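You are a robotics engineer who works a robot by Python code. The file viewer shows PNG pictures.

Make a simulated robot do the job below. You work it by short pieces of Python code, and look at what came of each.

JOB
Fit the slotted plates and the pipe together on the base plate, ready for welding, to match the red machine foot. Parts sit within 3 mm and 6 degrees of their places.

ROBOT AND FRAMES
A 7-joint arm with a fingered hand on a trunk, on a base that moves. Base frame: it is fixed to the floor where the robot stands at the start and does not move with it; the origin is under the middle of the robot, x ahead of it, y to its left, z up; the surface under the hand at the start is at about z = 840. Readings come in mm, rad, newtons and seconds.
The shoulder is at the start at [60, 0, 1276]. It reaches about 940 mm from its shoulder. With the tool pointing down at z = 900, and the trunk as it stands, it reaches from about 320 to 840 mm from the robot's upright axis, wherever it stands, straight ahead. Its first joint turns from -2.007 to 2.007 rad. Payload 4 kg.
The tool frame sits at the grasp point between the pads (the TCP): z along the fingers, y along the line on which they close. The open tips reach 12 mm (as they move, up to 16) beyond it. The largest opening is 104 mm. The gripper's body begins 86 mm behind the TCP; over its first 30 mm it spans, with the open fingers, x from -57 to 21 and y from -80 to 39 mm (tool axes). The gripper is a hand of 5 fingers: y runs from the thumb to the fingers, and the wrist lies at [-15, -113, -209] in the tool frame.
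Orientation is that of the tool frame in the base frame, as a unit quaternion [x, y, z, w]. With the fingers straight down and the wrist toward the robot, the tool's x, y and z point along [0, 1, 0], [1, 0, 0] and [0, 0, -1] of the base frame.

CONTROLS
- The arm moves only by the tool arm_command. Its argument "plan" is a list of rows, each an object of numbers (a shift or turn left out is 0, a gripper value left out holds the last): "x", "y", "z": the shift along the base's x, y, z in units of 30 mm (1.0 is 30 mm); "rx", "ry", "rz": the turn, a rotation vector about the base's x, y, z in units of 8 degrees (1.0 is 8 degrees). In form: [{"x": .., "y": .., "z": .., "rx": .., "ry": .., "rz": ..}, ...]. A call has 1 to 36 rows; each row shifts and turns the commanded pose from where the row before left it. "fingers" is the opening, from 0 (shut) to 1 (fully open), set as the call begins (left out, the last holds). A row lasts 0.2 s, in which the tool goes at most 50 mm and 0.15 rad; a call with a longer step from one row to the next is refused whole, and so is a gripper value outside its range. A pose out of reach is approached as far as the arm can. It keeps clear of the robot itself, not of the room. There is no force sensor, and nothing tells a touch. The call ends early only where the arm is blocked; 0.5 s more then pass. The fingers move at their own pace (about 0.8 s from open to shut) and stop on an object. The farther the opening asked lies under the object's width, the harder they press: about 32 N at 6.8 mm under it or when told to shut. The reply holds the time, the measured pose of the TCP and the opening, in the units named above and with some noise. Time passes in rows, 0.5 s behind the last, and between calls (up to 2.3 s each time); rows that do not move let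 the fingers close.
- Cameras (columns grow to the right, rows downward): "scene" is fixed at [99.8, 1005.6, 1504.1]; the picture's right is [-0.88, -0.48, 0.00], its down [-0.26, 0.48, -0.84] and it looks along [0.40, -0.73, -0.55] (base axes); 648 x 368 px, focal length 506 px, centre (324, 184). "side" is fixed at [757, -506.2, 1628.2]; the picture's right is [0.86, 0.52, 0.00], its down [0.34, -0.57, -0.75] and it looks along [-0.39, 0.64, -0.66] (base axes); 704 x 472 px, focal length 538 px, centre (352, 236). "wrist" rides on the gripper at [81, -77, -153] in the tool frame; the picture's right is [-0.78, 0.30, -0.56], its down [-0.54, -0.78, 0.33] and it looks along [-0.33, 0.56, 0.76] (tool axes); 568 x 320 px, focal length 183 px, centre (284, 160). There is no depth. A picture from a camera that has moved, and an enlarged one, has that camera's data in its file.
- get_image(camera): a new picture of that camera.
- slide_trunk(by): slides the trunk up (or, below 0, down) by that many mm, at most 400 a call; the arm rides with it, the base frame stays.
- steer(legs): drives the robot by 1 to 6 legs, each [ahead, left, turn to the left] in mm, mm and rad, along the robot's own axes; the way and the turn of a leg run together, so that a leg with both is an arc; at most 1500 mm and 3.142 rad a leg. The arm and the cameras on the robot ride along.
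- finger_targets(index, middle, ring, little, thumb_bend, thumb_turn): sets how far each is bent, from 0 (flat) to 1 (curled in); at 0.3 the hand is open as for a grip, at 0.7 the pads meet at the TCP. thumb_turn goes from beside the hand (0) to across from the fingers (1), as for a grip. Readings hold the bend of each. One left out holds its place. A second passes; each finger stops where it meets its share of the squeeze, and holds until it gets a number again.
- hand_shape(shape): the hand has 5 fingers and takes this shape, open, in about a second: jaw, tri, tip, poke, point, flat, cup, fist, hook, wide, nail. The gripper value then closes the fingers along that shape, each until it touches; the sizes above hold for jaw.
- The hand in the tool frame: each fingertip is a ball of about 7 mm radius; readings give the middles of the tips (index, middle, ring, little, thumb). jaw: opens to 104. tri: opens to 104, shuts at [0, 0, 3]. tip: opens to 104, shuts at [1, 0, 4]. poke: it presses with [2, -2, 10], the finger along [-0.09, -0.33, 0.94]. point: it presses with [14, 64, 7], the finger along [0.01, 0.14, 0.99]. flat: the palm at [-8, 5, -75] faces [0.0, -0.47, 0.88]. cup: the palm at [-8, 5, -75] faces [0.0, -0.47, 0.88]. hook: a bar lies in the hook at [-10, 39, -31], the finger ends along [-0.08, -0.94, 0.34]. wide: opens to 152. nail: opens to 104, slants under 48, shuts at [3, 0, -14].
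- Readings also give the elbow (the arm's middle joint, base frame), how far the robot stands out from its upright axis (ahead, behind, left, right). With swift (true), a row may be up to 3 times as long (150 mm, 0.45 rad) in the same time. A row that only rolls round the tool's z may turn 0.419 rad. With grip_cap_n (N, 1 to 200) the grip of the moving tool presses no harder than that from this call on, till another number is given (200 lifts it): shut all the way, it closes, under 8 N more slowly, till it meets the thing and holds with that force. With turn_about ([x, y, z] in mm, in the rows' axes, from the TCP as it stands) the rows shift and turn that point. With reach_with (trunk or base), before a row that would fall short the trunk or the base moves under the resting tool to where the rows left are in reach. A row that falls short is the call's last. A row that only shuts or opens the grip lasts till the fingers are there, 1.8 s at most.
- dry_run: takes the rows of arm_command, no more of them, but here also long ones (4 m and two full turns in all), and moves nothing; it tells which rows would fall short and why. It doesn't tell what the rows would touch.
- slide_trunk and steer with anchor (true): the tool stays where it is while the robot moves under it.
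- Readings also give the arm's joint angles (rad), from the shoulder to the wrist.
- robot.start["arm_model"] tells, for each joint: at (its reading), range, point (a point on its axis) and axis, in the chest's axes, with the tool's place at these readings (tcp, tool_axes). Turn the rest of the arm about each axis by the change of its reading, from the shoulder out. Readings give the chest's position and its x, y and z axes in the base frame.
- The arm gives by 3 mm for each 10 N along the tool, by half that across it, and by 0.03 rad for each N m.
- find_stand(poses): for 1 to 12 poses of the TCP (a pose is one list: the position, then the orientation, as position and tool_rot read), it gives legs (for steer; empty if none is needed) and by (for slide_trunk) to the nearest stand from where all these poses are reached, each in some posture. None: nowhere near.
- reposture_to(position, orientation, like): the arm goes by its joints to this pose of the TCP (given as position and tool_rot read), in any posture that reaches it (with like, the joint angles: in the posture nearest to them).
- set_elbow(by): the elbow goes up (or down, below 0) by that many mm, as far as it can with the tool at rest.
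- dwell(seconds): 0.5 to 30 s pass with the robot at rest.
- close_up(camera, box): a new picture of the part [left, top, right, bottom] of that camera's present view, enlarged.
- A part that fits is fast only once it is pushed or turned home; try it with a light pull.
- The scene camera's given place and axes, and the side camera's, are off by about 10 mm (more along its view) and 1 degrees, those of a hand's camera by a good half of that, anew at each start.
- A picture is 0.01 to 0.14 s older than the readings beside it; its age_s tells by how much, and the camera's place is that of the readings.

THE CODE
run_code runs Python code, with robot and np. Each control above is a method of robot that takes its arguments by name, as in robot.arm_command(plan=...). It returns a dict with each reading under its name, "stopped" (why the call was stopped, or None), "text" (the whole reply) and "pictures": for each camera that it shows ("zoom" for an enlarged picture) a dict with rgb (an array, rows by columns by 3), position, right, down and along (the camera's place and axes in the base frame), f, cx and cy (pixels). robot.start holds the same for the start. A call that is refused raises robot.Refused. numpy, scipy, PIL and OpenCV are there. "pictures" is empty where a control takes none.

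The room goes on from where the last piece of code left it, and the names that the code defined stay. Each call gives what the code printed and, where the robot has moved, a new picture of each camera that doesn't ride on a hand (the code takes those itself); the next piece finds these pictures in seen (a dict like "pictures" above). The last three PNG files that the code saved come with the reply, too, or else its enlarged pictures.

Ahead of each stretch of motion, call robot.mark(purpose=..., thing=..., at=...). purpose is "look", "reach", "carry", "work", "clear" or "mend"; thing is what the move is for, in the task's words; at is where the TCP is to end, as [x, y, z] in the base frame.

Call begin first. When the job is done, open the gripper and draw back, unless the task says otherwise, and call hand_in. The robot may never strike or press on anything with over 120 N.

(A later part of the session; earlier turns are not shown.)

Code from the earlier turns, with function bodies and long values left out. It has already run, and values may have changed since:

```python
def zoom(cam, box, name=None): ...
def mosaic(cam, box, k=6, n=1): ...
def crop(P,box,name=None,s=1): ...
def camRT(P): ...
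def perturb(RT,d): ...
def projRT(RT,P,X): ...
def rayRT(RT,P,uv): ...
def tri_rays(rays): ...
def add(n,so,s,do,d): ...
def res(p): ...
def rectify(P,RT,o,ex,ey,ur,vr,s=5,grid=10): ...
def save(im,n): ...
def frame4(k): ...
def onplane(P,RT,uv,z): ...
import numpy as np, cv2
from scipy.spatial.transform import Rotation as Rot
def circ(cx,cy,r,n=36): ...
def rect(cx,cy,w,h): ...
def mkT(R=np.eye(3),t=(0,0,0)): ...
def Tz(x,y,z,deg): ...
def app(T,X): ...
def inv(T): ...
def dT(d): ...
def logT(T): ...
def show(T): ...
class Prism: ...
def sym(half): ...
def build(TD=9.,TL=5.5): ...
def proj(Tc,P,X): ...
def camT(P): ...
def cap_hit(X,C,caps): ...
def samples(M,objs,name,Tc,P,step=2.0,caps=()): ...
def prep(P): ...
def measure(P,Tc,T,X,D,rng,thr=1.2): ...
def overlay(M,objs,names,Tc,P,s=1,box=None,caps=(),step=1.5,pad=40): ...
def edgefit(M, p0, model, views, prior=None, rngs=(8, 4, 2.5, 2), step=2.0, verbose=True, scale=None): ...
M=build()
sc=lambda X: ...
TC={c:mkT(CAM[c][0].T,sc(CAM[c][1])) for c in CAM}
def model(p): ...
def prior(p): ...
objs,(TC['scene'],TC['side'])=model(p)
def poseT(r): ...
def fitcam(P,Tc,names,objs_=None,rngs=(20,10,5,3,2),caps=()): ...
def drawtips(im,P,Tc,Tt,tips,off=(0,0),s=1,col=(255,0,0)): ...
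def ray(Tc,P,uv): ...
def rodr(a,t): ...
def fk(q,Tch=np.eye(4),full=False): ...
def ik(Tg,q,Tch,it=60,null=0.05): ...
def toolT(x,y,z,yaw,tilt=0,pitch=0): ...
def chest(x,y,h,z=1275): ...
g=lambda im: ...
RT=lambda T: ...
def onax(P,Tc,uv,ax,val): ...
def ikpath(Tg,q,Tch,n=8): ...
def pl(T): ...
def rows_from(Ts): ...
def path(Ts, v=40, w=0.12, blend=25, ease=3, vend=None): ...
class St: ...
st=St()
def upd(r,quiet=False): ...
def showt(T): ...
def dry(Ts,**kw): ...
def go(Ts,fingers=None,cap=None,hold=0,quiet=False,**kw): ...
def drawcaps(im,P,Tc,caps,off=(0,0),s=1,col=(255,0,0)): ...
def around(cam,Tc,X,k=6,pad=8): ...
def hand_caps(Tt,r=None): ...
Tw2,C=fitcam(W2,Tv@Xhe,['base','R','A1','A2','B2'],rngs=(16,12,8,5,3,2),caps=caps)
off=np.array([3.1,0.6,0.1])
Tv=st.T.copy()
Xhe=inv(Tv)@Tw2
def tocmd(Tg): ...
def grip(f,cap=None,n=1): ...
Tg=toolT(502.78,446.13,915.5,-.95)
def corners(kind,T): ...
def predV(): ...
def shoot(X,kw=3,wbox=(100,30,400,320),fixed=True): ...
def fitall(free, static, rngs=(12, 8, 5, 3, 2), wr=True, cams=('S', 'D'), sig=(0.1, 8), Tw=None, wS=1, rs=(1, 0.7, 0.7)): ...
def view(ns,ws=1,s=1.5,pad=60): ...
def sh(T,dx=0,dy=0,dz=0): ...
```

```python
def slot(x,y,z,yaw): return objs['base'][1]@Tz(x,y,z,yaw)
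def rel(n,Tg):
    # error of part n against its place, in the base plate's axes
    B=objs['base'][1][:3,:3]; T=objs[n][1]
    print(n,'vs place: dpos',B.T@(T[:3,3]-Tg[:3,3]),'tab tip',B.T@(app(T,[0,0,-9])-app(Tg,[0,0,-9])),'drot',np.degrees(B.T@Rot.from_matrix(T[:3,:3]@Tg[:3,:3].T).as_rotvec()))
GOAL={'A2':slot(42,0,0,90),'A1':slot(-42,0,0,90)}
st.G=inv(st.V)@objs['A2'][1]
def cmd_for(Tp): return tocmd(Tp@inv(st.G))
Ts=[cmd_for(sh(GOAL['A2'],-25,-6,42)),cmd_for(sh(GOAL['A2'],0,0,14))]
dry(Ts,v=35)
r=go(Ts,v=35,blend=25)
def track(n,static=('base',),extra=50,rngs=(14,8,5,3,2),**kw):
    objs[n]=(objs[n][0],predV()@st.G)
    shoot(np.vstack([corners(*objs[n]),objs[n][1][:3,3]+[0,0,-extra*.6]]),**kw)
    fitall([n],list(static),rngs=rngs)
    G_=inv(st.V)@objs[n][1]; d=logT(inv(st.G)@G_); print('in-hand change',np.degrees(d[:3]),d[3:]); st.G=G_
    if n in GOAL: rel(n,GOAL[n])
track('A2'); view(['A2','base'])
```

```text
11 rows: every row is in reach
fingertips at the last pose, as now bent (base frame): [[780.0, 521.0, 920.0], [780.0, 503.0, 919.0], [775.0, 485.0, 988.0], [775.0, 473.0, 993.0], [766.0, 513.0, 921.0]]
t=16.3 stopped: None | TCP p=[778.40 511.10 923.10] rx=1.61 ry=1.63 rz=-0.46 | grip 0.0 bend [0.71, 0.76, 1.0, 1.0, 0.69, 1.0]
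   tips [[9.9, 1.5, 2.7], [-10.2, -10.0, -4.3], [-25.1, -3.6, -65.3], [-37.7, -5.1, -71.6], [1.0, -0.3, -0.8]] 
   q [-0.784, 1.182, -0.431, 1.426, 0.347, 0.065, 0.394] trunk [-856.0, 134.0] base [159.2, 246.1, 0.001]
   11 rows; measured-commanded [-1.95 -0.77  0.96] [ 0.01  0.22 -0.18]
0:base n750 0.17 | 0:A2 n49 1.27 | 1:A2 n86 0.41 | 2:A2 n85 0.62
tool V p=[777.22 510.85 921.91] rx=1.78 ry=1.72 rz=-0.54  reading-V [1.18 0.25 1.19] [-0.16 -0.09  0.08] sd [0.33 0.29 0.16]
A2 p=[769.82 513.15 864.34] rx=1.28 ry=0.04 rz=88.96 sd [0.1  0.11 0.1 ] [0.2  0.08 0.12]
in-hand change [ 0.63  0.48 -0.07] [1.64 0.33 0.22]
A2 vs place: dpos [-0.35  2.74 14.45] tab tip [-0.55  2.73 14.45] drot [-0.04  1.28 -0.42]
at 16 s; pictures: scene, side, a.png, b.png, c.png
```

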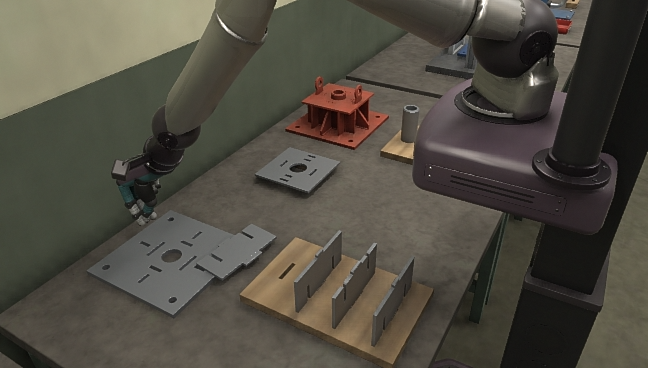

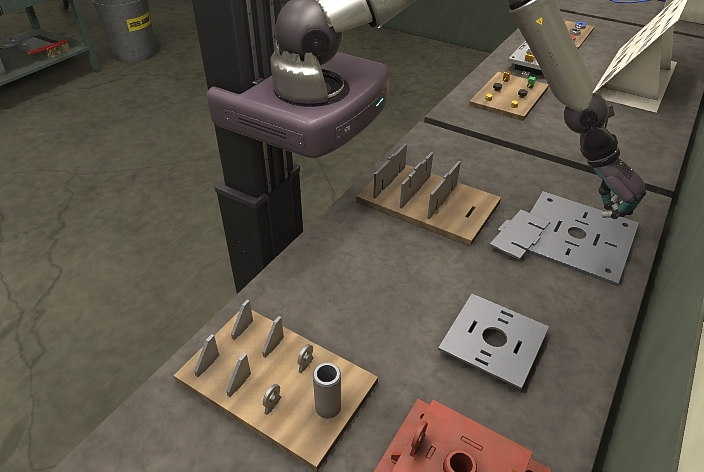

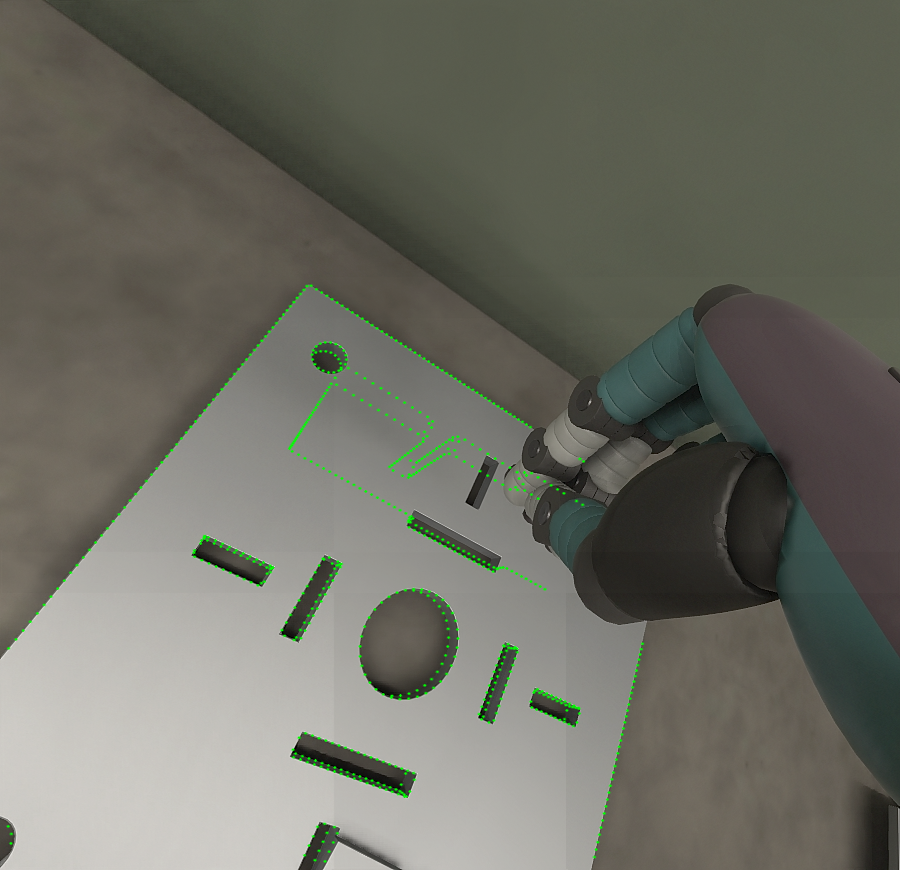

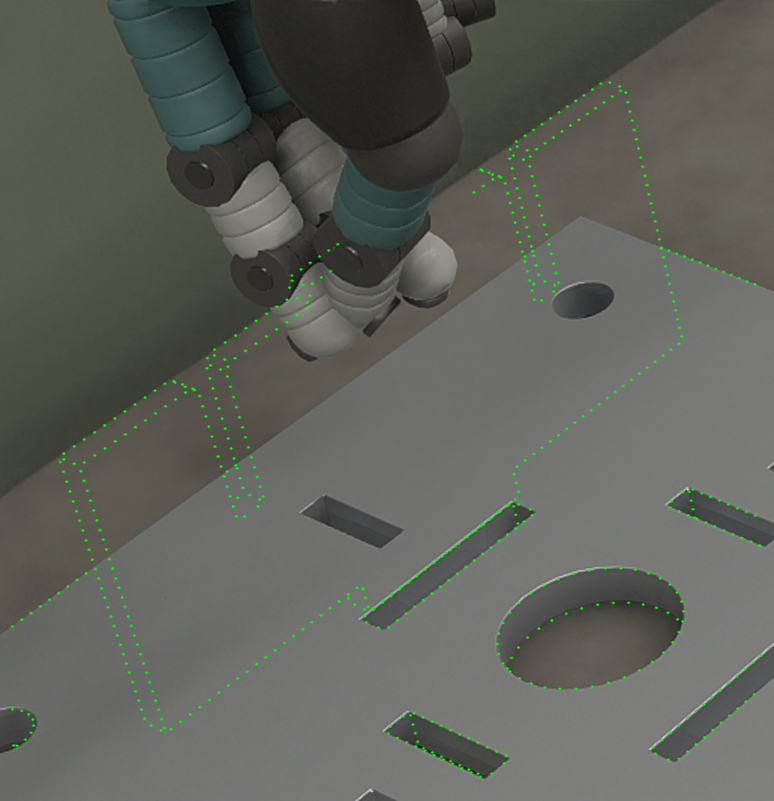

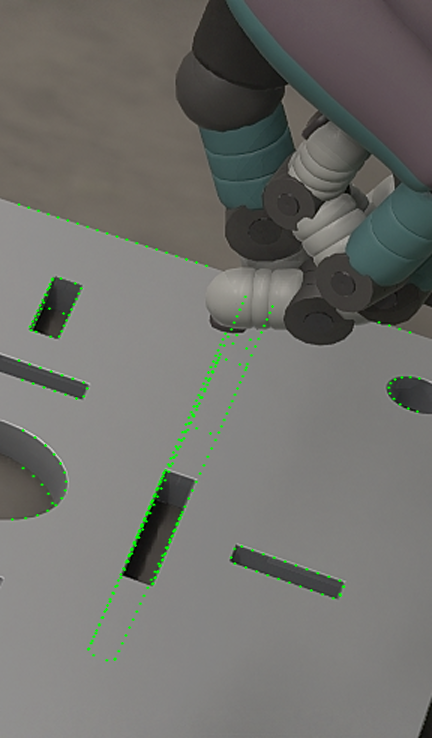

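```python
X=np.array([[x,y,z] for x in (540,660) for y in (350,560) for z in (840,870)])
st.S=around('scene',TC['scene'],X); st.D=around('side',TC['side'],X)
save(cv2.resize(g(st.S['rgb']),None,fx=1.5,fy=1.5),'a.png'); save(cv2.resize(g(st.D['rgb']),None,fx=1.5,fy=1.5),'b.png')
for l in st.log: print(l['t'],l['bend'],l['fingertips'][0],l['fingertips'][1],l['fingertips'][4])
print(st.r['text'])
```

```text
2.4 [0.3, 0.3, 0.3, 0.3, 0.3, 0.97] [5.9, 57.8, 3.5] [-10.6, 58.2, 3.4] [-1.0, -58.8, 1.5]
3.3 [0.31, 0.3, 0.92, 0.92, 0.3, 0.97] [9.2, 57.6, 3.4] [-9.7, 58.6, 4.1] [-1.0, -58.8, 1.5]
7.2 [0.54, 0.55, 0.95, 0.96, 0.53, 1.0] [7.9, 28.5, 4.0] [-8.3, 27.6, 2.7] [0.2, -29.0, 3.1]
8.5 [0.54, 0.55, 0.95, 0.96, 0.53, 1.0] [7.9, 28.5, 4.0] [-8.3, 27.6, 2.7] [0.2, -29.0, 3.1]
11.5 [0.71, 0.72, 0.99, 1.0, 0.64, 1.0] [9.9, 1.5, 2.7] [-9.1, 0.5, 3.0] [0.0, -13.7, 2.1]
13.0 [0.71, 0.72, 1.0, 1.0, 0.64, 1.0] [9.9, 1.5, 2.7] [-9.1, 0.5, 3.0] [0.3, -13.3, 2.4]
16.3 [0.71, 0.76, 1.0, 1.0, 0.69, 1.0] [9.9, 1.5, 2.7] [-10.2, -10.0, -4.3] [1.0, -0.3, -0.8]
t: 16.3
position: [778.4, 511.1, 923.1]
tool_rot: [0.71, 0.704, 0.0, -0.02]
grip_width: 0.0
shape: tri
bend: [0.71, 0.76, 1.0, 1.0, 0.69, 1.0]
fingertips: [[9.9, 1.5, 2.7], [-10.2, -10.0, -4.3], [-25.1, -3.6, -65.3], [-37.7, -5.1, -71.6], [1.0, -0.3, -0.8]]
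joint angles: [-0.784, 1.182, -0.431, 1.426, 0.347, 0.065, 0.394]
elbow: [447.1, 476.8, 1408.0]
joints allow a turn about the tool's z of: [1.745, -2.269]
trunk travel left (down, up): [-856.0, 134.0]
robot x, y, heading: [159.2, 246.1, 0.001]
stands out: [664.0, 276.0, 302.0, 276.0]
chest position: [162.4, 248.5, 1275.2]
chest axes: [[1.0, 0.0, -0.0017], [0.0, 1.0, -0.0018], [0.0017, 0.0018, 1.0]]
at 16 s; pictures: a.png, b.png
```

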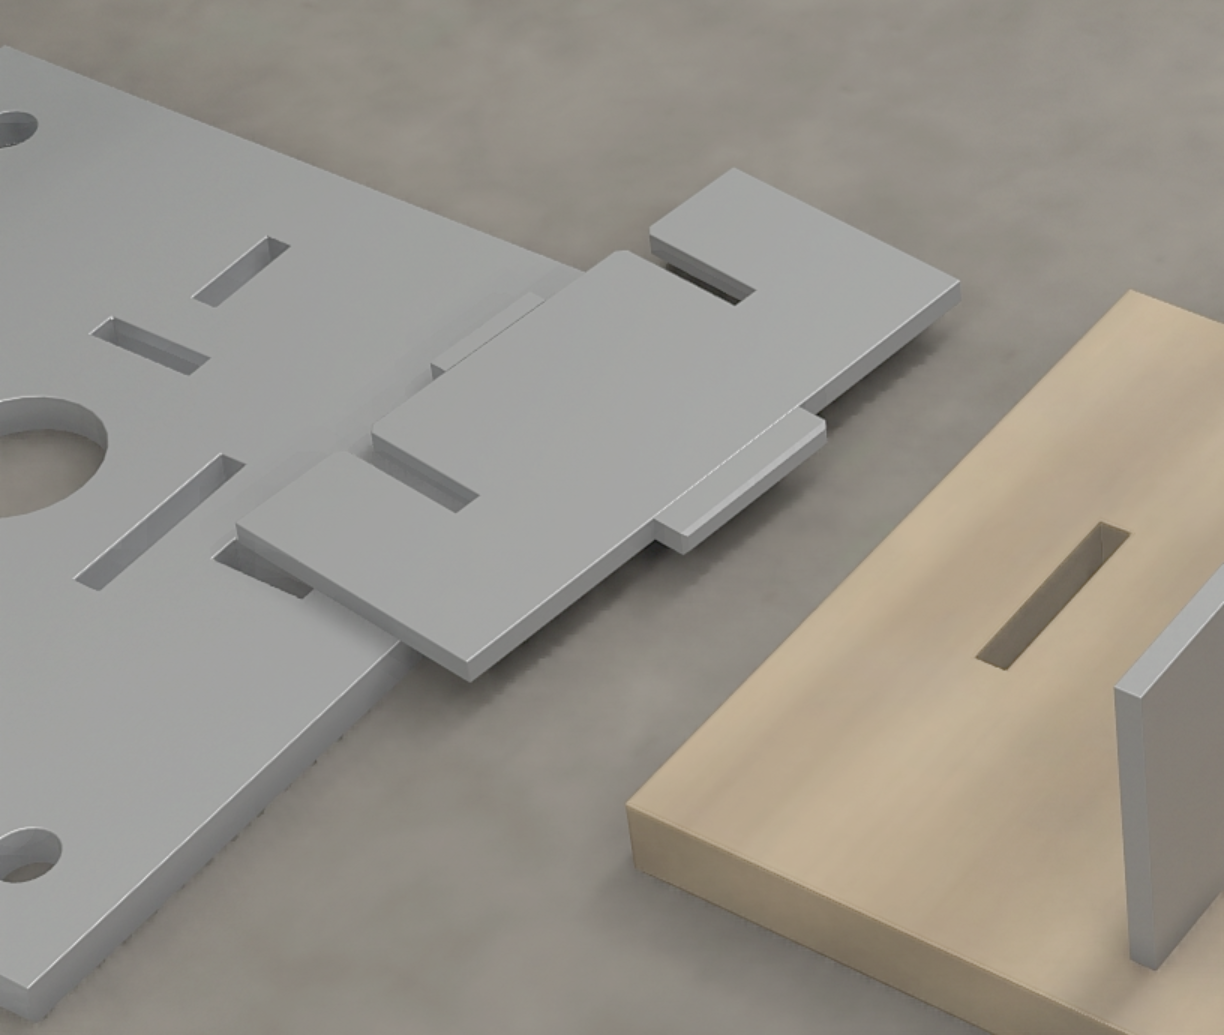

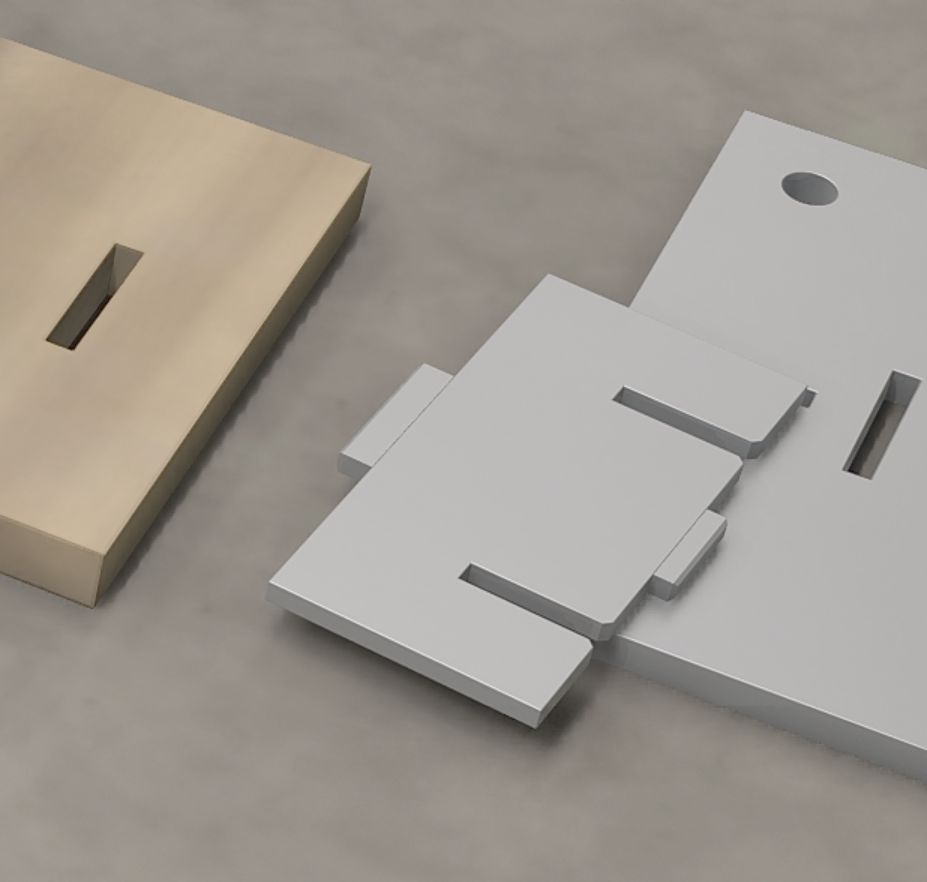

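```python
cs=[(468,661),(960,282),(733,168),(236,524)]; cd=[(548,274),(269,583),(538,713),(806,386)]
Xs=np.array([tri_rays([ray(TC['scene'],st.S,np.array(a)/1.5),ray(TC['side'],st.D,np.array(b)/1.5)])[0] for a,b in zip(cs,cd)]); print(Xs)
ex=Xs[0]-Xs[1]; ex/=np.linalg.norm(ex); ez=(Xs[2]+Xs[3]-Xs[0]-Xs[1]); ez-=ex*(ex@ez); ez/=np.linalg.norm(ez); ey=np.cross(ez,ex)
objs['A2']=('A',mkT(np.c_[ex,ey,ez],(Xs[0]+Xs[1])/2-[0,0,3]))
def fitfixed(free,rngs=(8,5,3,2),cams=('S','D'),sig=(.1,8)):
    o0=dict(objs); caps=hand_caps(predV())
    def model(p):
        o=dict(o0)
        for i,n in enumerate(free): o[n]=(o0[n][0],o0[n][1]@dT(p[6*i:6+6*i]))
        return o,[TC[{'S':'scene','D':'side'}[c]] for c in cams]
    s=np.tile([sig[0]]*3+[sig[1]]*3,len(free))
    p,C=edgefit(M,np.zeros(len(s)),model,[dict(P=getattr(st,c),names=list(free),caps=caps) for c in cams],lambda p:p/s,rngs=rngs,step=1.5)
    return model(p)[0]
o=fitfixed(['A2','base','R'])
for n in ['A2','base','R']: print(n,show(o[n][1]),'| before',show(objs[n][1]))
objs['A2']=o['A2']; print(objs['A2'][1]); print('com',app(objs['A2'][1],[0,0,33]),app(inv(objs['base'][1]),app(objs['A2'][1],[[0,0,33],[75,0,0],[75,0,70],[-75,0,0],[-75,0,70]])))
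save(overlay(M,objs,['A2','base'],TC['scene'],st.S,s=1.5),'a.png')
```

```text
[[597.57 517.68 855.91]
 [577.67 369.28 855.48]
 [646.68 359.84 855.47]
 [666.5  508.71 855.58]]
0:A2 n545 0.27 | 0:base n499 0.29 | 0:R n265 0.11 | 1:A2 n500 0.43 | 1:base n296 0.20 | 1:R n349 0.15
A2 p=[587.44 443.64 852.82] rx=89.86 ry=0.03 rz=82.33 | before p=[587.62 443.48 852.70] rx=90.14 ry=-0.16 rz=82.36
base p=[728.17 510.70 849.78] rx=0.01 ry=-0.02 rz=-0.65 | before p=[728.14 510.86 849.90] rx=0.00 ry=0.00 rz=-0.62
R p=[397.72 447.85 857.81] rx=-0.05 ry=0.03 rz=-0.94 | before p=[397.57 447.83 857.90] rx=0.00 ry=0.00 rz=-0.89
[[  0.13  -0.     0.99 587.44]
 [  0.99   0.    -0.13 443.64]
 [ -0.     1.     0.   852.82]
 [  0.     0.     0.     1.  ]]
com [620.14 439.24 852.9 ] [[-107.22  -72.79    3.01]
 [-130.77    5.69    2.88]
 [ -61.3    -2.9     3.06]
 [-149.17 -143.17    2.97]
 [ -79.7  -151.76    3.14]]
at 16 s; pictures: a.png
```

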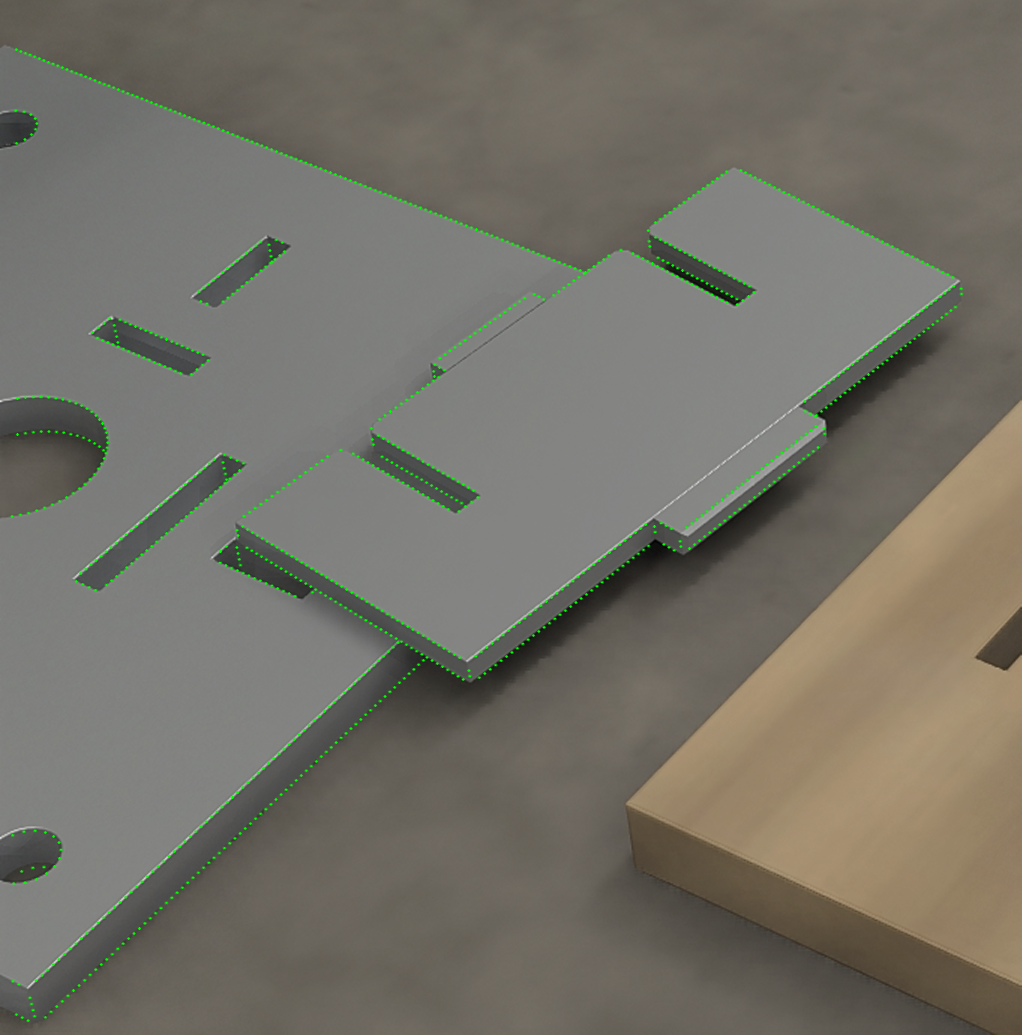

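```python
GOAL={'A1':slot(42,0,0,90),'A2':slot(-42,0,0,90)}
st.V=st.T.copy(); st.V[:3,3]-=[1.2,.25,1.2]; st.cmdV=st.cmd.copy()
robot.mark(purpose='reach',thing='slotted plate (slots up)',at=[368,449,916])
Ts=[tocmd(toolT(560,475,968,-.9)),tocmd(toolT(365.5,448.3,975,-.9)),tocmd(toolT(365.5,448.3,950,-.9))]
o=dry(Ts+[tocmd(toolT(365.5,448.3,914,-.9))],v=45)
if 'every row is in reach' in o['text']:
    r=go(Ts,fingers=0.36,v=45,blend=22)
    shoot(corners(*objs['A1']),fixed=False); fitall([],['R','B2','A1','B1','base'],cams=())
    save(overlay(M,objs,['R','B2','A1','B1','base','A2'],st.Tw,st.W,caps=st.caps,box=[0,0,900,870],step=2.5),'a.png')
```

```text
14 rows: would fall short: row 9, 10, 11, 12, 13, 14 (row 9: the arm would meet the robot's body; short by 9.0 mm and 0.0 rad; the last pose is in reach with the trunk moved by -200.0 mm; with reach_with the robot looks for a place from which the rows are in reach)
fingertips at the last pose, as now bent (base frame): [[368.0, 458.0, 912.0], [357.0, 439.0, 919.0], [362.0, 424.0, 980.0], [361.0, 412.0, 986.0], [366.0, 450.0, 916.0]]
at 16 s; pictures: scene, side
```

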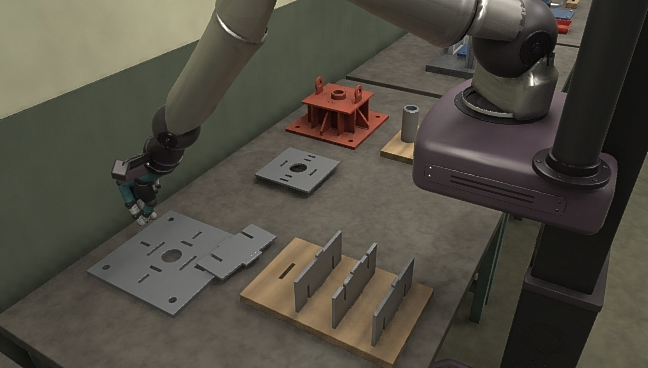

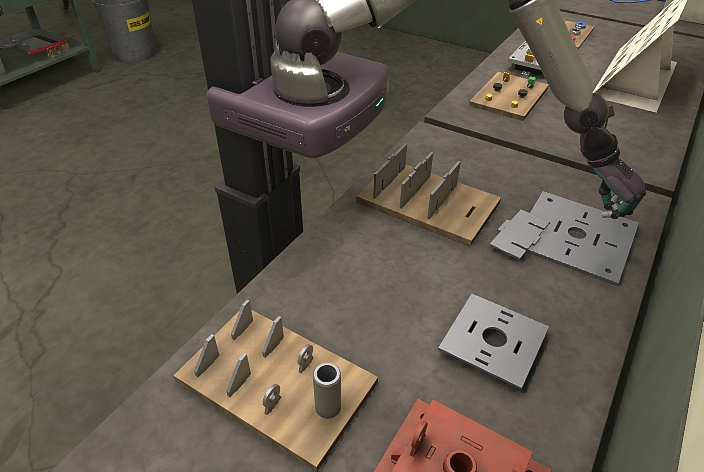

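```python
for x in (365.5,295.5,435.5):
  for tl in (0,-5,-8,-12,-16,-20):
    Ts=[tocmd(toolT(560,475,968,-.9,tl*.5)),tocmd(toolT(x,448.3,975,-.9,tl)),tocmd(toolT(x,448.3,914,-.9,tl)),tocmd(toolT(x,448.3,1010,-.9,tl))]
    rows=rows_from(path([st.cmd]+Ts,v=45)); t=robot.dry_run(plan=rows)['text'].split('\n')[0]; print(x,tl,t[:230])
    if 'every row' in t: break
```

```text
365.5 0 would fall short: row 9, 10, 11, 12, 13 (row 9: the arm would meet the robot's body; short by 16.0 mm and 0.0 rad; the last pose is in reach with the trunk moved by -100.0 mm; with reach_with the robot looks for a place from which
365.5 -5 would fall short: row 10, 11, 12 (row 10: the arm would meet the robot's body; short by 42.0 mm and 0.017 rad; the last pose is in reach with the trunk moved by -100.0 mm; with reach_with the robot looks for a place from which the
365.5 -8 would fall short: row 10, 11 (row 10: the arm would meet the robot's body; short by 36.0 mm and 0.017 rad; the last pose is in reach with the trunk moved by -100.0 mm; with reach_with the robot looks for a place from which the row
365.5 -12 would fall short: row 14, 15, 16 (row 14: the arm would meet the robot's body; short by 11.0 mm and 0.0 rad; the last pose is in reach with the trunk moved by -50.0 mm; with reach_with the robot looks for a place from which the ro
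365.5 -16 every row is in reach
295.5 0 would fall short: row 9, 10, 11, 12, 13, 14 (row 9: the arm would meet the robot's body; short by 29.0 mm and 0.0 rad; the last pose is in reach with the trunk moved by -150.0 mm; with reach_with the robot looks for a place from w
295.5 -5 would fall short: row 9, 10, 11, 12, 13, 14 (row 9: the arm would meet the robot's body; short by 13.0 mm and 0.0 rad; the last pose is in reach with the trunk moved by -150.0 mm; with reach_with the robot looks for a place from w
295.5 -8 would fall short: row 10, 11, 12, 13 (row 10: the arm would meet the robot's body; short by 28.0 mm and 0.0 rad; the last pose is in reach with the trunk moved by -150.0 mm; with reach_with the robot looks for a place from which t
295.5 -12 would fall short: row 11, 12, 15, 16, 17 (row 11: the arm would meet the robot's body; short by 8.0 mm and 0.0 rad; the last pose is in reach with the trunk moved by 50.0 mm; with reach_with the robot looks for a place from which 
295.5 -16 would fall short: row 12, 16, 17 (row 12: the arm would meet the robot's body; short by 18.0 mm and 0.017 rad; the last pose is in reach with the trunk moved by 50.0 mm; with reach_with the robot looks for a place from which the r
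295.5 -20 would fall short: row 16, 17 (row 16: the arm would meet the robot's body; short by 19.0 mm and 0.0 rad; the last pose is in reach with the trunk moved by 50.0 mm; with reach_with the robot looks for a place from which the rows ar
435.5 0 would fall short: row 9, 10, 11 (row 9: the arm would meet the robot's body; short by 28.0 mm and 0.0 rad; the last pose is in reach with the trunk moved by -50.0 mm; with reach_with the robot looks for a place from which the rows
435.5 -5 would fall short: row 9, 10, 11 (row 9: the arm would meet the robot's body; short by 16.0 mm and 0.0 rad; the last pose is in reach with the trunk moved by -50.0 mm; with reach_with the robot looks for a place from which the rows
435.5 -8 would fall short: row 9, 10, 11 (row 9: the arm would meet the robot's body; short by 4.0 mm and 0.0 rad; another posture of the arm reaches the last pose; with reach_with the robot looks for a place from which the rows are in rea
435.5 -12 every row is in reach
at 16 s; pictures: scene, side
```

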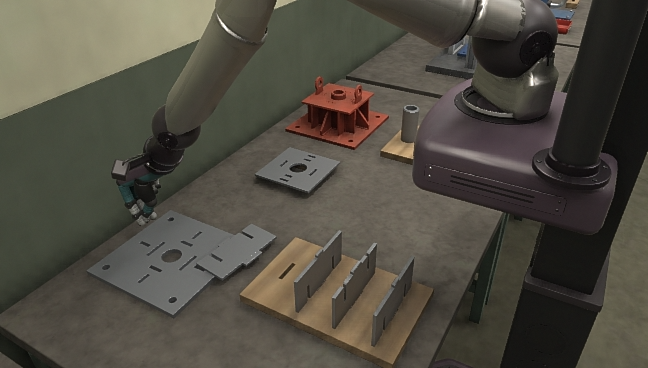

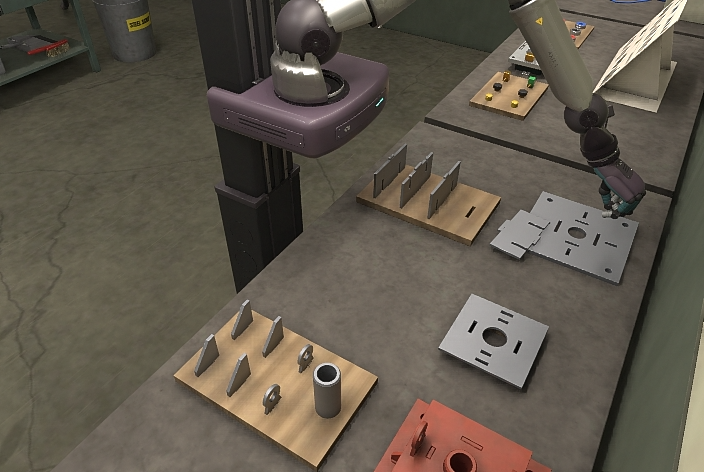

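```python
robot.mark(purpose='reach',thing='slotted plate (slots up)',at=[368,449,916])
Tb=st.T.copy()
r=upd(robot.steer(legs=[[0,-85,0]]))
d=st.T[:3,3]-Tb[:3,3]; print(d)
st.cmd=sh(st.cmd,*d); st.cmdV=st.cmd.copy(); st.V=sh(st.V,*d)
for x in (365.5,295.5,435.5):
  for tl in (0,-5,-8,-12):
    Ts=[tocmd(toolT(560,440,968,-.9,tl*.5)),tocmd(toolT(x,448.3,975,-.9,tl)),tocmd(toolT(x,448.3,914,-.9,tl)),tocmd(toolT(x,448.3,1010,-.9,tl))]
    rows=rows_from(path([st.cmd]+Ts,v=45)); t=robot.dry_run(plan=rows)['text'].split('\n')[0]; print(x,tl,t[:230])
    if 'every row' in t: break
```

```text
t=17.8 stopped: None | TCP p=[779.00 426.80 923.10] rx=1.61 ry=1.63 rz=-0.46 | grip 0.0 bend [0.71, 0.76, 1.0, 1.0, 0.69, 1.0]
   tips [[9.9, 1.5, 2.7], [-10.2, -10.0, -4.3], [-25.1, -3.6, -65.3], [-37.7, -5.1, -71.6], [1.0, -0.3, -0.8]] 
   q [-0.785, 1.182, -0.433, 1.428, 0.347, 0.065, 0.394] trunk [-855.0, 135.0] base [162.0, 162.0, 0.003]
[  0.6 -84.3   0. ]
365.5 0 every row is in reach
295.5 0 every row is in reach
435.5 0 every row is in reach
at 18 s; pictures: scene, side
```

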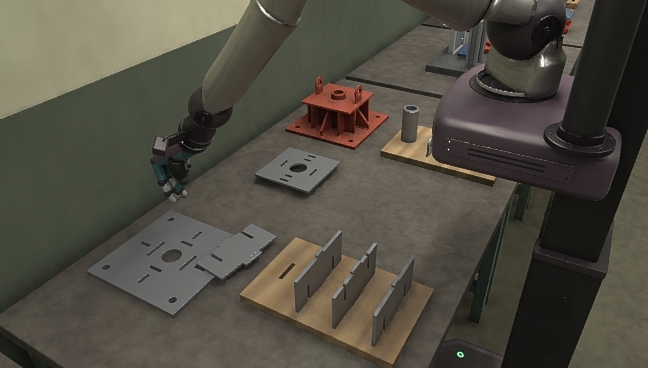

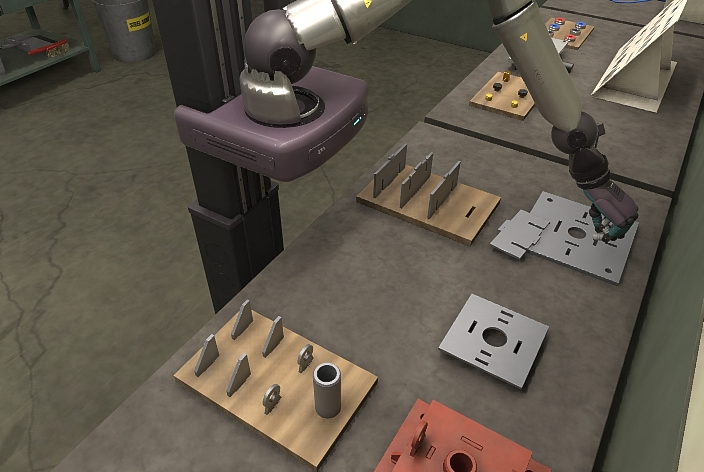

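```python
Ts=[tocmd(toolT(540,440,968,-.9)),tocmd(toolT(365.5,448.3,975,-.9)),tocmd(toolT(365.5,448.3,952,-.9))]
r=go(Ts,fingers=0.36,v=45,blend=22)
shoot(corners(*objs['A1']),fixed=False); fitall([],['R','B2','A1','B1','base','A2'],cams=())
save(overlay(M,objs,['R','B2','A1','B1','base','A2'],st.Tw,st.W,caps=st.caps,box=[0,0,900,870],step=2.5),'a.png')
```

```text
t=22.5 stopped: None | TCP p=[366.70 449.90 954.20] rx=0.00 ry=0.00 rz=-0.81 | grip 35.8 bend [0.55, 0.56, 0.95, 0.96, 0.56, 1.0]
   tips [[8.6, 26.0, 4.6], [-9.1, 25.7, 4.1], [-25.0, -7.0, -54.4], [-36.6, -7.7, -62.1], [-0.2, -26.7, 3.1]] 
   q [-1.478, 0.824, -0.028, 2.269, 1.534, -0.621, -0.077] trunk [-855.0, 135.0] base [162.0, 161.7, 0.003]
   13 rows; measured-commanded [-1.95  0.58  1.96] [ 0.01  0.22 -0.09]
0:R n436 0.10 | 0:B2 n375 0.21 | 0:A1 n332 0.30 | 0:B1 n491 0.35 | 0:base n877 0.21 | 0:A2 n479 0.18
tool V p=[363.35 447.65 953.69] rx=0.11 ry=-0.07 rz=-0.87  reading-V [3.35 2.25 0.51] [-0.11  0.07  0.06] sd [0.1  0.06 0.05]
at 22 s; pictures: scene, side, a.png
```

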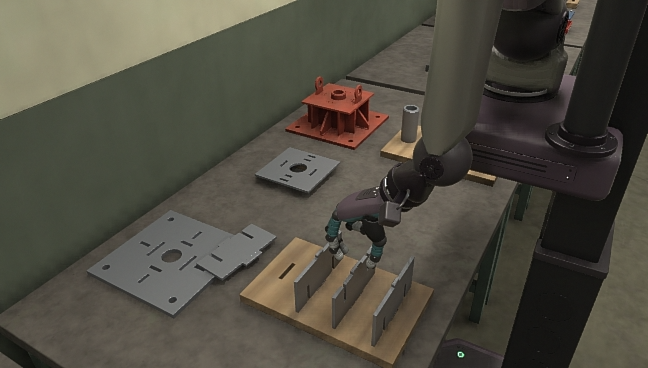

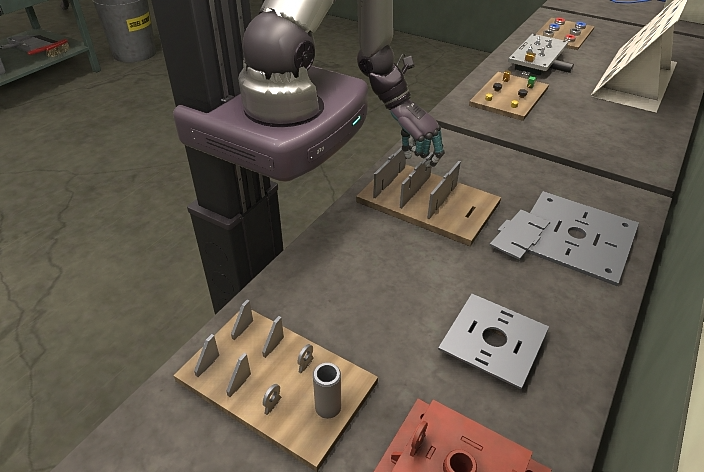

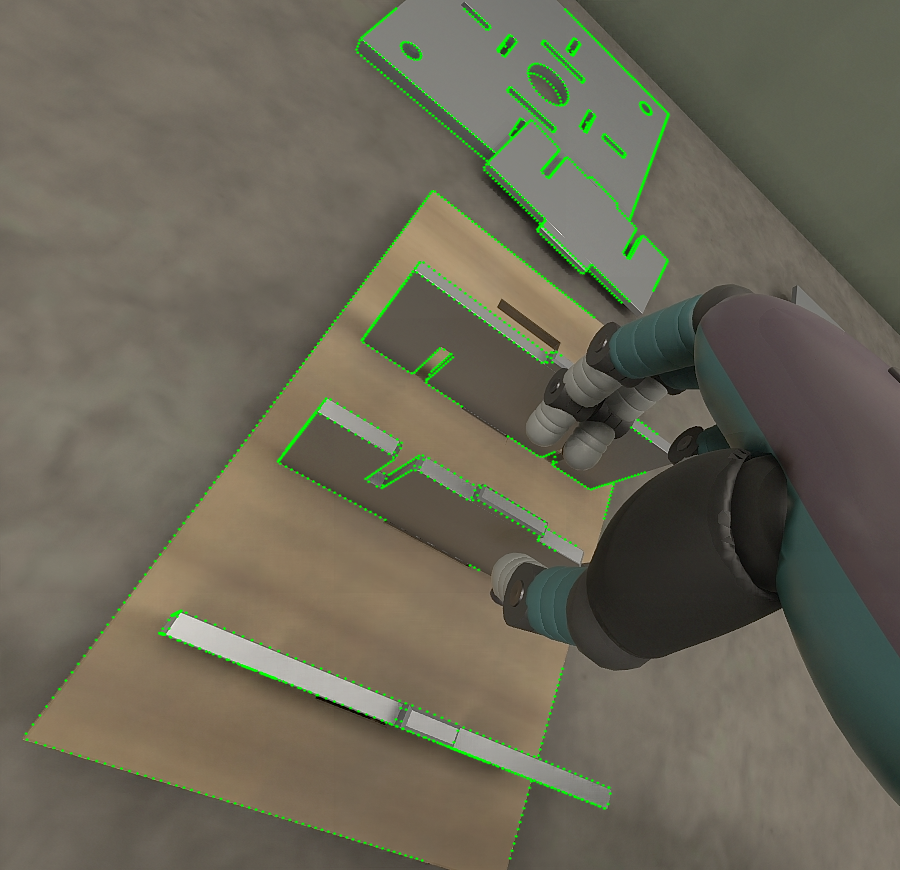

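```python
off=np.array([3.0,1.6,0.5])
r=go([tocmd(toolT(364.0,448.3,913.5,-.93))],v=22,ease=2)
r=grip(0.01,cap=16)
def state(n,static,fixed=True,rngs=(14,8,5,3,2),pred=False):
    if pred: objs[n]=(objs[n][0],predV()@st.G)
    shoot(np.vstack([corners(*objs[n]),predV()[:3,3]+[0,0,40]]),fixed=fixed)
    fitall([n],list(static),rngs=rngs,cams=('S','D') if fixed else ())
    G_=inv(st.V)@objs[n][1]; d=logT(inv(st.G)@G_); print('in hand',show(G_),' change',np.degrees(d[:3]),d[3:]); st.G=G_
state('A1',['R','B2','B1','base']); view(['A1'],s=2)
```

```text
t=23.7 stopped: None | TCP p=[368.00 449.70 912.90] rx=0.00 ry=0.00 rz=-0.65 | grip 35.8 bend [0.55, 0.56, 0.95, 0.96, 0.56, 1.0]
   tips [[8.6, 26.0, 4.6], [-9.1, 25.7, 4.1], [-25.0, -7.0, -54.4], [-36.6, -7.7, -62.1], [-0.2, -26.7, 3.1]] 
   q [-1.491, 0.974, -0.04, 2.21, 1.415, -0.618, 0.08] trunk [-855.0, 135.0] base [162.0, 161.7, 0.003]
   4 rows; measured-commanded [-1.3  -0.26  0.85] [0.12 0.15 0.13]
t=25.7 stopped: None | TCP p=[368.20 449.40 912.80] rx=0.00 ry=0.00 rz=-0.81 | grip 0.0 bend [0.69, 0.7, 0.99, 1.0, 0.69, 1.0]
   tips [[9.2, 6.4, 5.0], [-8.1, 6.5, 2.5], [-24.8, -6.7, -60.9], [-35.5, -8.2, -67.2], [0.0, -9.6, 2.7]] 
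   q [-1.491, 0.974, -0.04, 2.21, 1.415, -0.62, 0.082] trunk [-855.0, 135.0] base [162.0, 161.7, 0.003]
0:R n386 0.15 | 0:B2 n291 0.22 | 0:B1 n293 0.48 | 0:base n644 0.30 | 0:A1 n298 0.31 | 1:A1 n323 0.31 | 2:A1 n263 0.30
tool V p=[364.57 448.44 911.42] rx=0.10 ry=-0.12 rz=-0.90  reading-V [3.63 0.96 1.38] [-0.09  0.12  0.09] sd [0.1  0.06 0.05]
A1 p=[362.62 448.20 857.99] rx=0.42 ry=0.08 rz=89.10 sd [0.04 0.05 0.02] [0.07 0.04 0.05]
in hand p=[-0.36 -2.06 53.43] rx=-179.46 ry=-0.18 rz=-0.00  change [ 0.99 -1.62  0.49] [-0.91 -3.66  4.32]
at 26 s; pictures: scene, side, a.png, b.png, c.png
```

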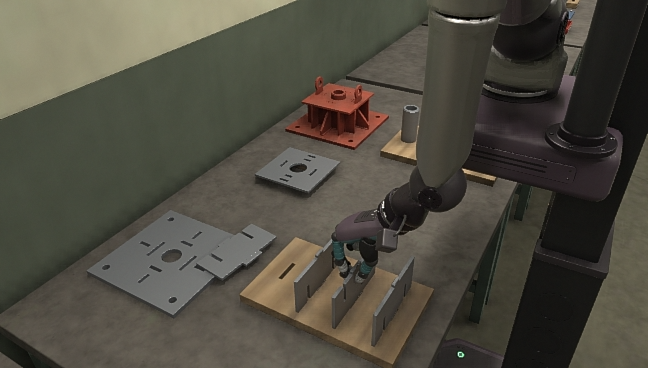

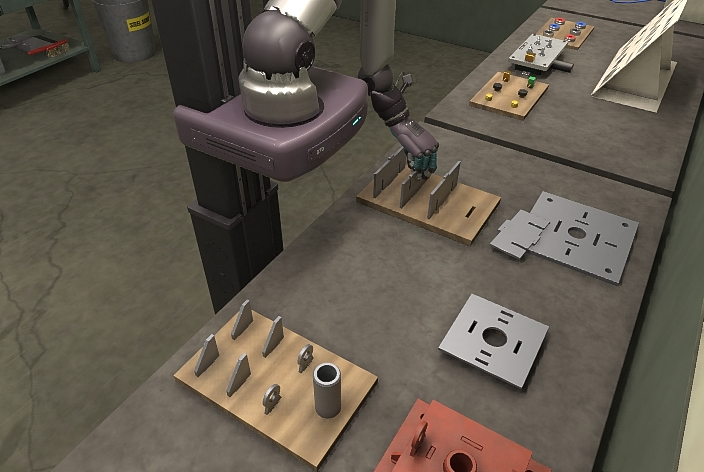

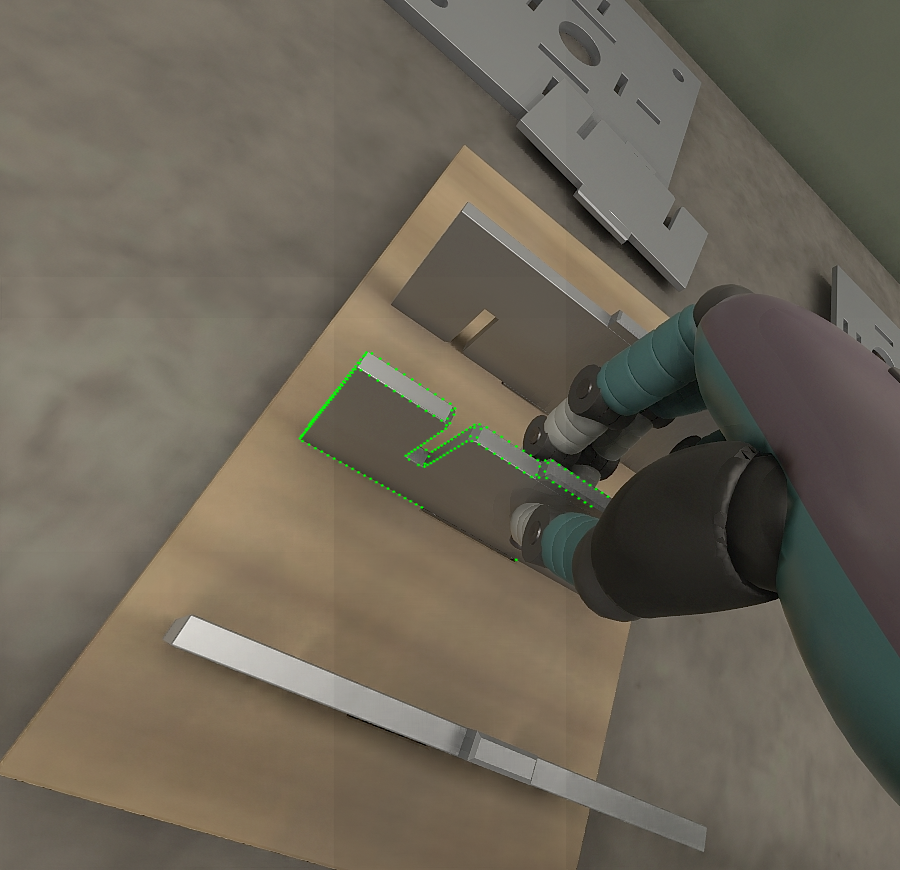

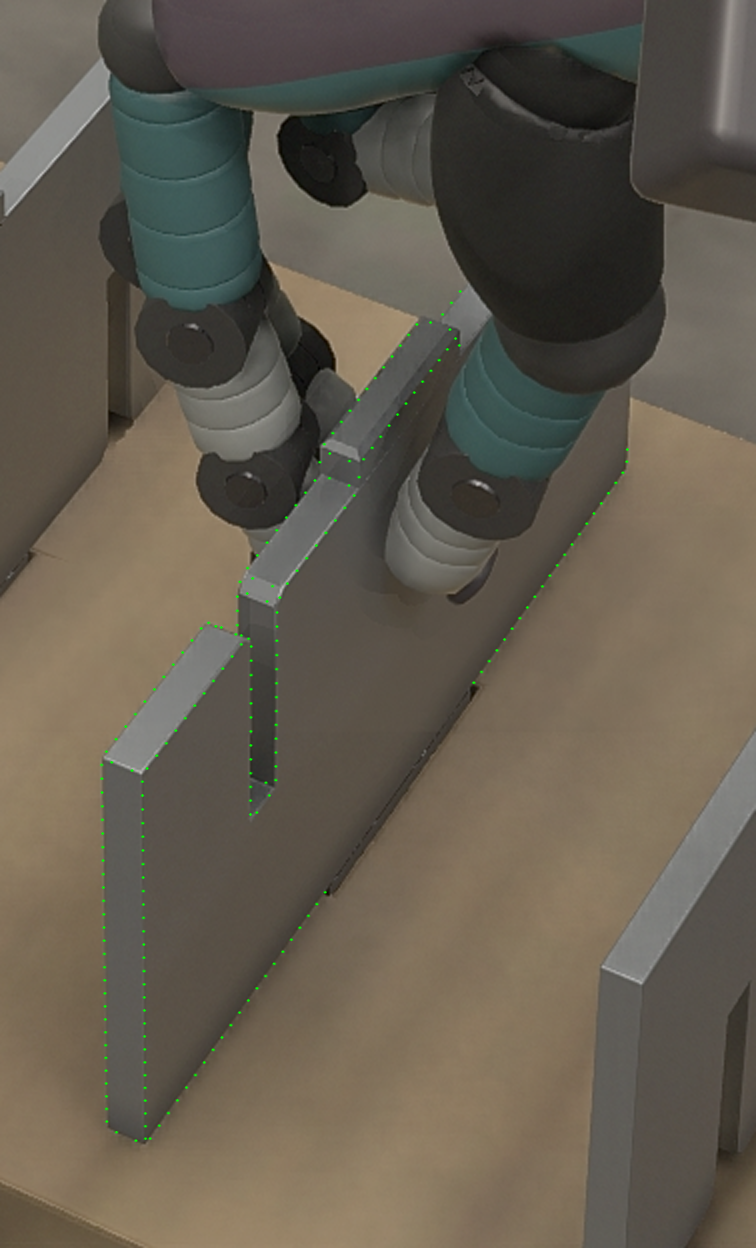

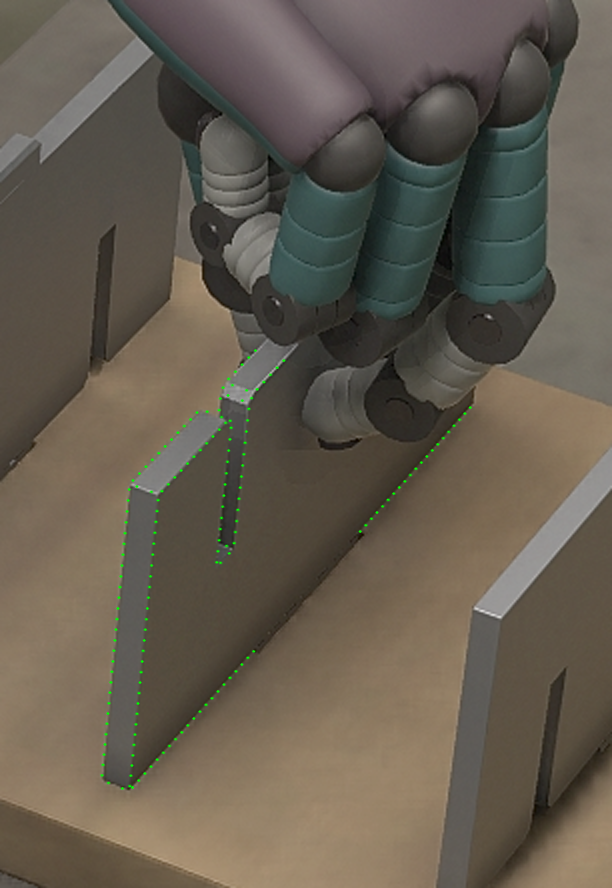

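```python
robot.mark(purpose='carry',thing='slotted plate (slots up)',at=[775,512,904])
r=go([sh(st.cmd,0,0,7)],v=5,ease=1)
state('A1',['R','B2','B1','base'],pred=True)
for i in range(2):
    r=upd(robot.dwell(seconds=2)); state('A1',['R','B2','B1','base'])
view(['A1'],s=2)
```

```text
t=27.0 stopped: None | TCP p=[368.40 450.30 919.50] rx=0.00 ry=0.00 rz=-0.81 | grip 0.0 bend [0.69, 0.7, 1.0, 1.0, 0.69, 1.0]
   tips [[9.2, 6.4, 5.0], [-8.5, 7.4, 3.8], [-25.3, -5.6, -65.1], [-37.4, -6.8, -69.9], [0.0, -9.6, 2.7]] 
   q [-1.489, 0.946, -0.038, 2.224, 1.433, -0.618, 0.056] trunk [-855.0, 135.0] base [162.0, 161.7, 0.003]
   3 rows; measured-commanded [-0.9   0.34  0.45] [ 0.12  0.15 -0.03]
0:R n394 0.16 | 0:B2 n291 0.26 | 0:B1 n297 0.48 | 0:base n736 0.28 | 0:A1 n293 0.35 | 1:A1 n323 0.28 | 2:A1 n260 0.34
tool V p=[364.77 448.23 918.63] rx=0.06 ry=-0.11 rz=-0.87  reading-V [3.63 2.07 0.87] [-0.06  0.11  0.06] sd [0.1  0.06 0.05]
A1 p=[362.66 448.16 864.89] rx=0.56 ry=-0.09 rz=91.12 sd [0.04 0.05 0.02] [0.08 0.04 0.05]
in hand p=[-0.15 -2.21 53.73] rx=-179.34 ry=0.03 rz=-1.99  change [ 0.12 -0.19  1.99] [ 0.21  0.14 -0.3 ]
t=29.0 stopped: None | TCP p=[368.40 450.40 919.50] rx=0.00 ry=0.00 rz=-0.81 | grip 0.0 bend [0.69, 0.7, 1.0, 1.0, 0.69, 1.0]
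   tips [[8.3, 6.5, 5.0], [-8.5, 7.4, 3.8], [-25.5, -4.9, -65.6], [-37.6, -6.2, -71.7], [0.0, -9.6, 2.7]] 
   q [-1.489, 0.946, -0.038, 2.224, 1.433, -0.618, 0.056] trunk [-855.0, 135.0] base [162.0, 161.7, 0.003]
0:R n395 0.18 | 0:B2 n292 0.28 | 0:B1 n301 0.52 | 0:base n743 0.27 | 0:A1 n326 0.35 | 1:A1 n355 0.30 | 2:A1 n285 0.37
tool V p=[364.78 448.24 919.37] rx=0.06 ry=-0.11 rz=-0.86  reading-V [3.62 2.16 0.13] [-0.06  0.11  0.05] sd [0.1  0.06 0.05]
A1 p=[362.55 448.12 865.54] rx=0.73 ry=-0.19 rz=90.72 sd [0.03 0.05 0.02] [0.08 0.03 0.05]
in hand p=[-0.21 -2.33 53.83] rx=-179.16 ry=0.13 rz=-1.58  change [ 0.18 -0.1  -0.41] [-0.05  0.13 -0.1 ]
t=31.0 stopped: None | TCP p=[368.40 450.40 919.50] rx=0.00 ry=0.00 rz=-0.81 | grip 0.0 bend [0.69, 0.7, 1.0, 1.0, 0.69, 1.0]
   tips [[8.3, 6.5, 5.0], [-8.5, 7.4, 3.8], [-25.5, -4.9, -65.6], [-37.6, -6.2, -71.7], [0.0, -9.6, 2.7]] 
   q [-1.489, 0.946, -0.038, 2.224, 1.433, -0.618, 0.056] trunk [-855.0, 135.0] base [162.0, 161.7, 0.003]
0:R n395 0.17 | 0:B2 n292 0.25 | 0:B1 n294 0.49 | 0:base n740 0.27 | 0:A1 n327 0.33 | 1:A1 n359 0.29 | 2:A1 n284 0.38
tool V p=[364.75 448.21 919.33] rx=0.07 ry=-0.11 rz=-0.86  reading-V [3.65 2.19 0.17] [-0.07  0.11  0.04] sd [0.1  0.06 0.05]
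A1 p=[362.34 448.17 865.59] rx=1.12 ry=-0.35 rz=89.93 sd [0.03 0.05 0.02] [0.07 0.03 0.05]
in hand p=[-0.14 -2.51 53.74] rx=-178.78 ry=0.28 rz=-0.78  change [ 0.38 -0.16 -0.8 ] [0.07 0.18 0.09]
at 31 s; pictures: scene, side, a.png, b.png, c.png
```

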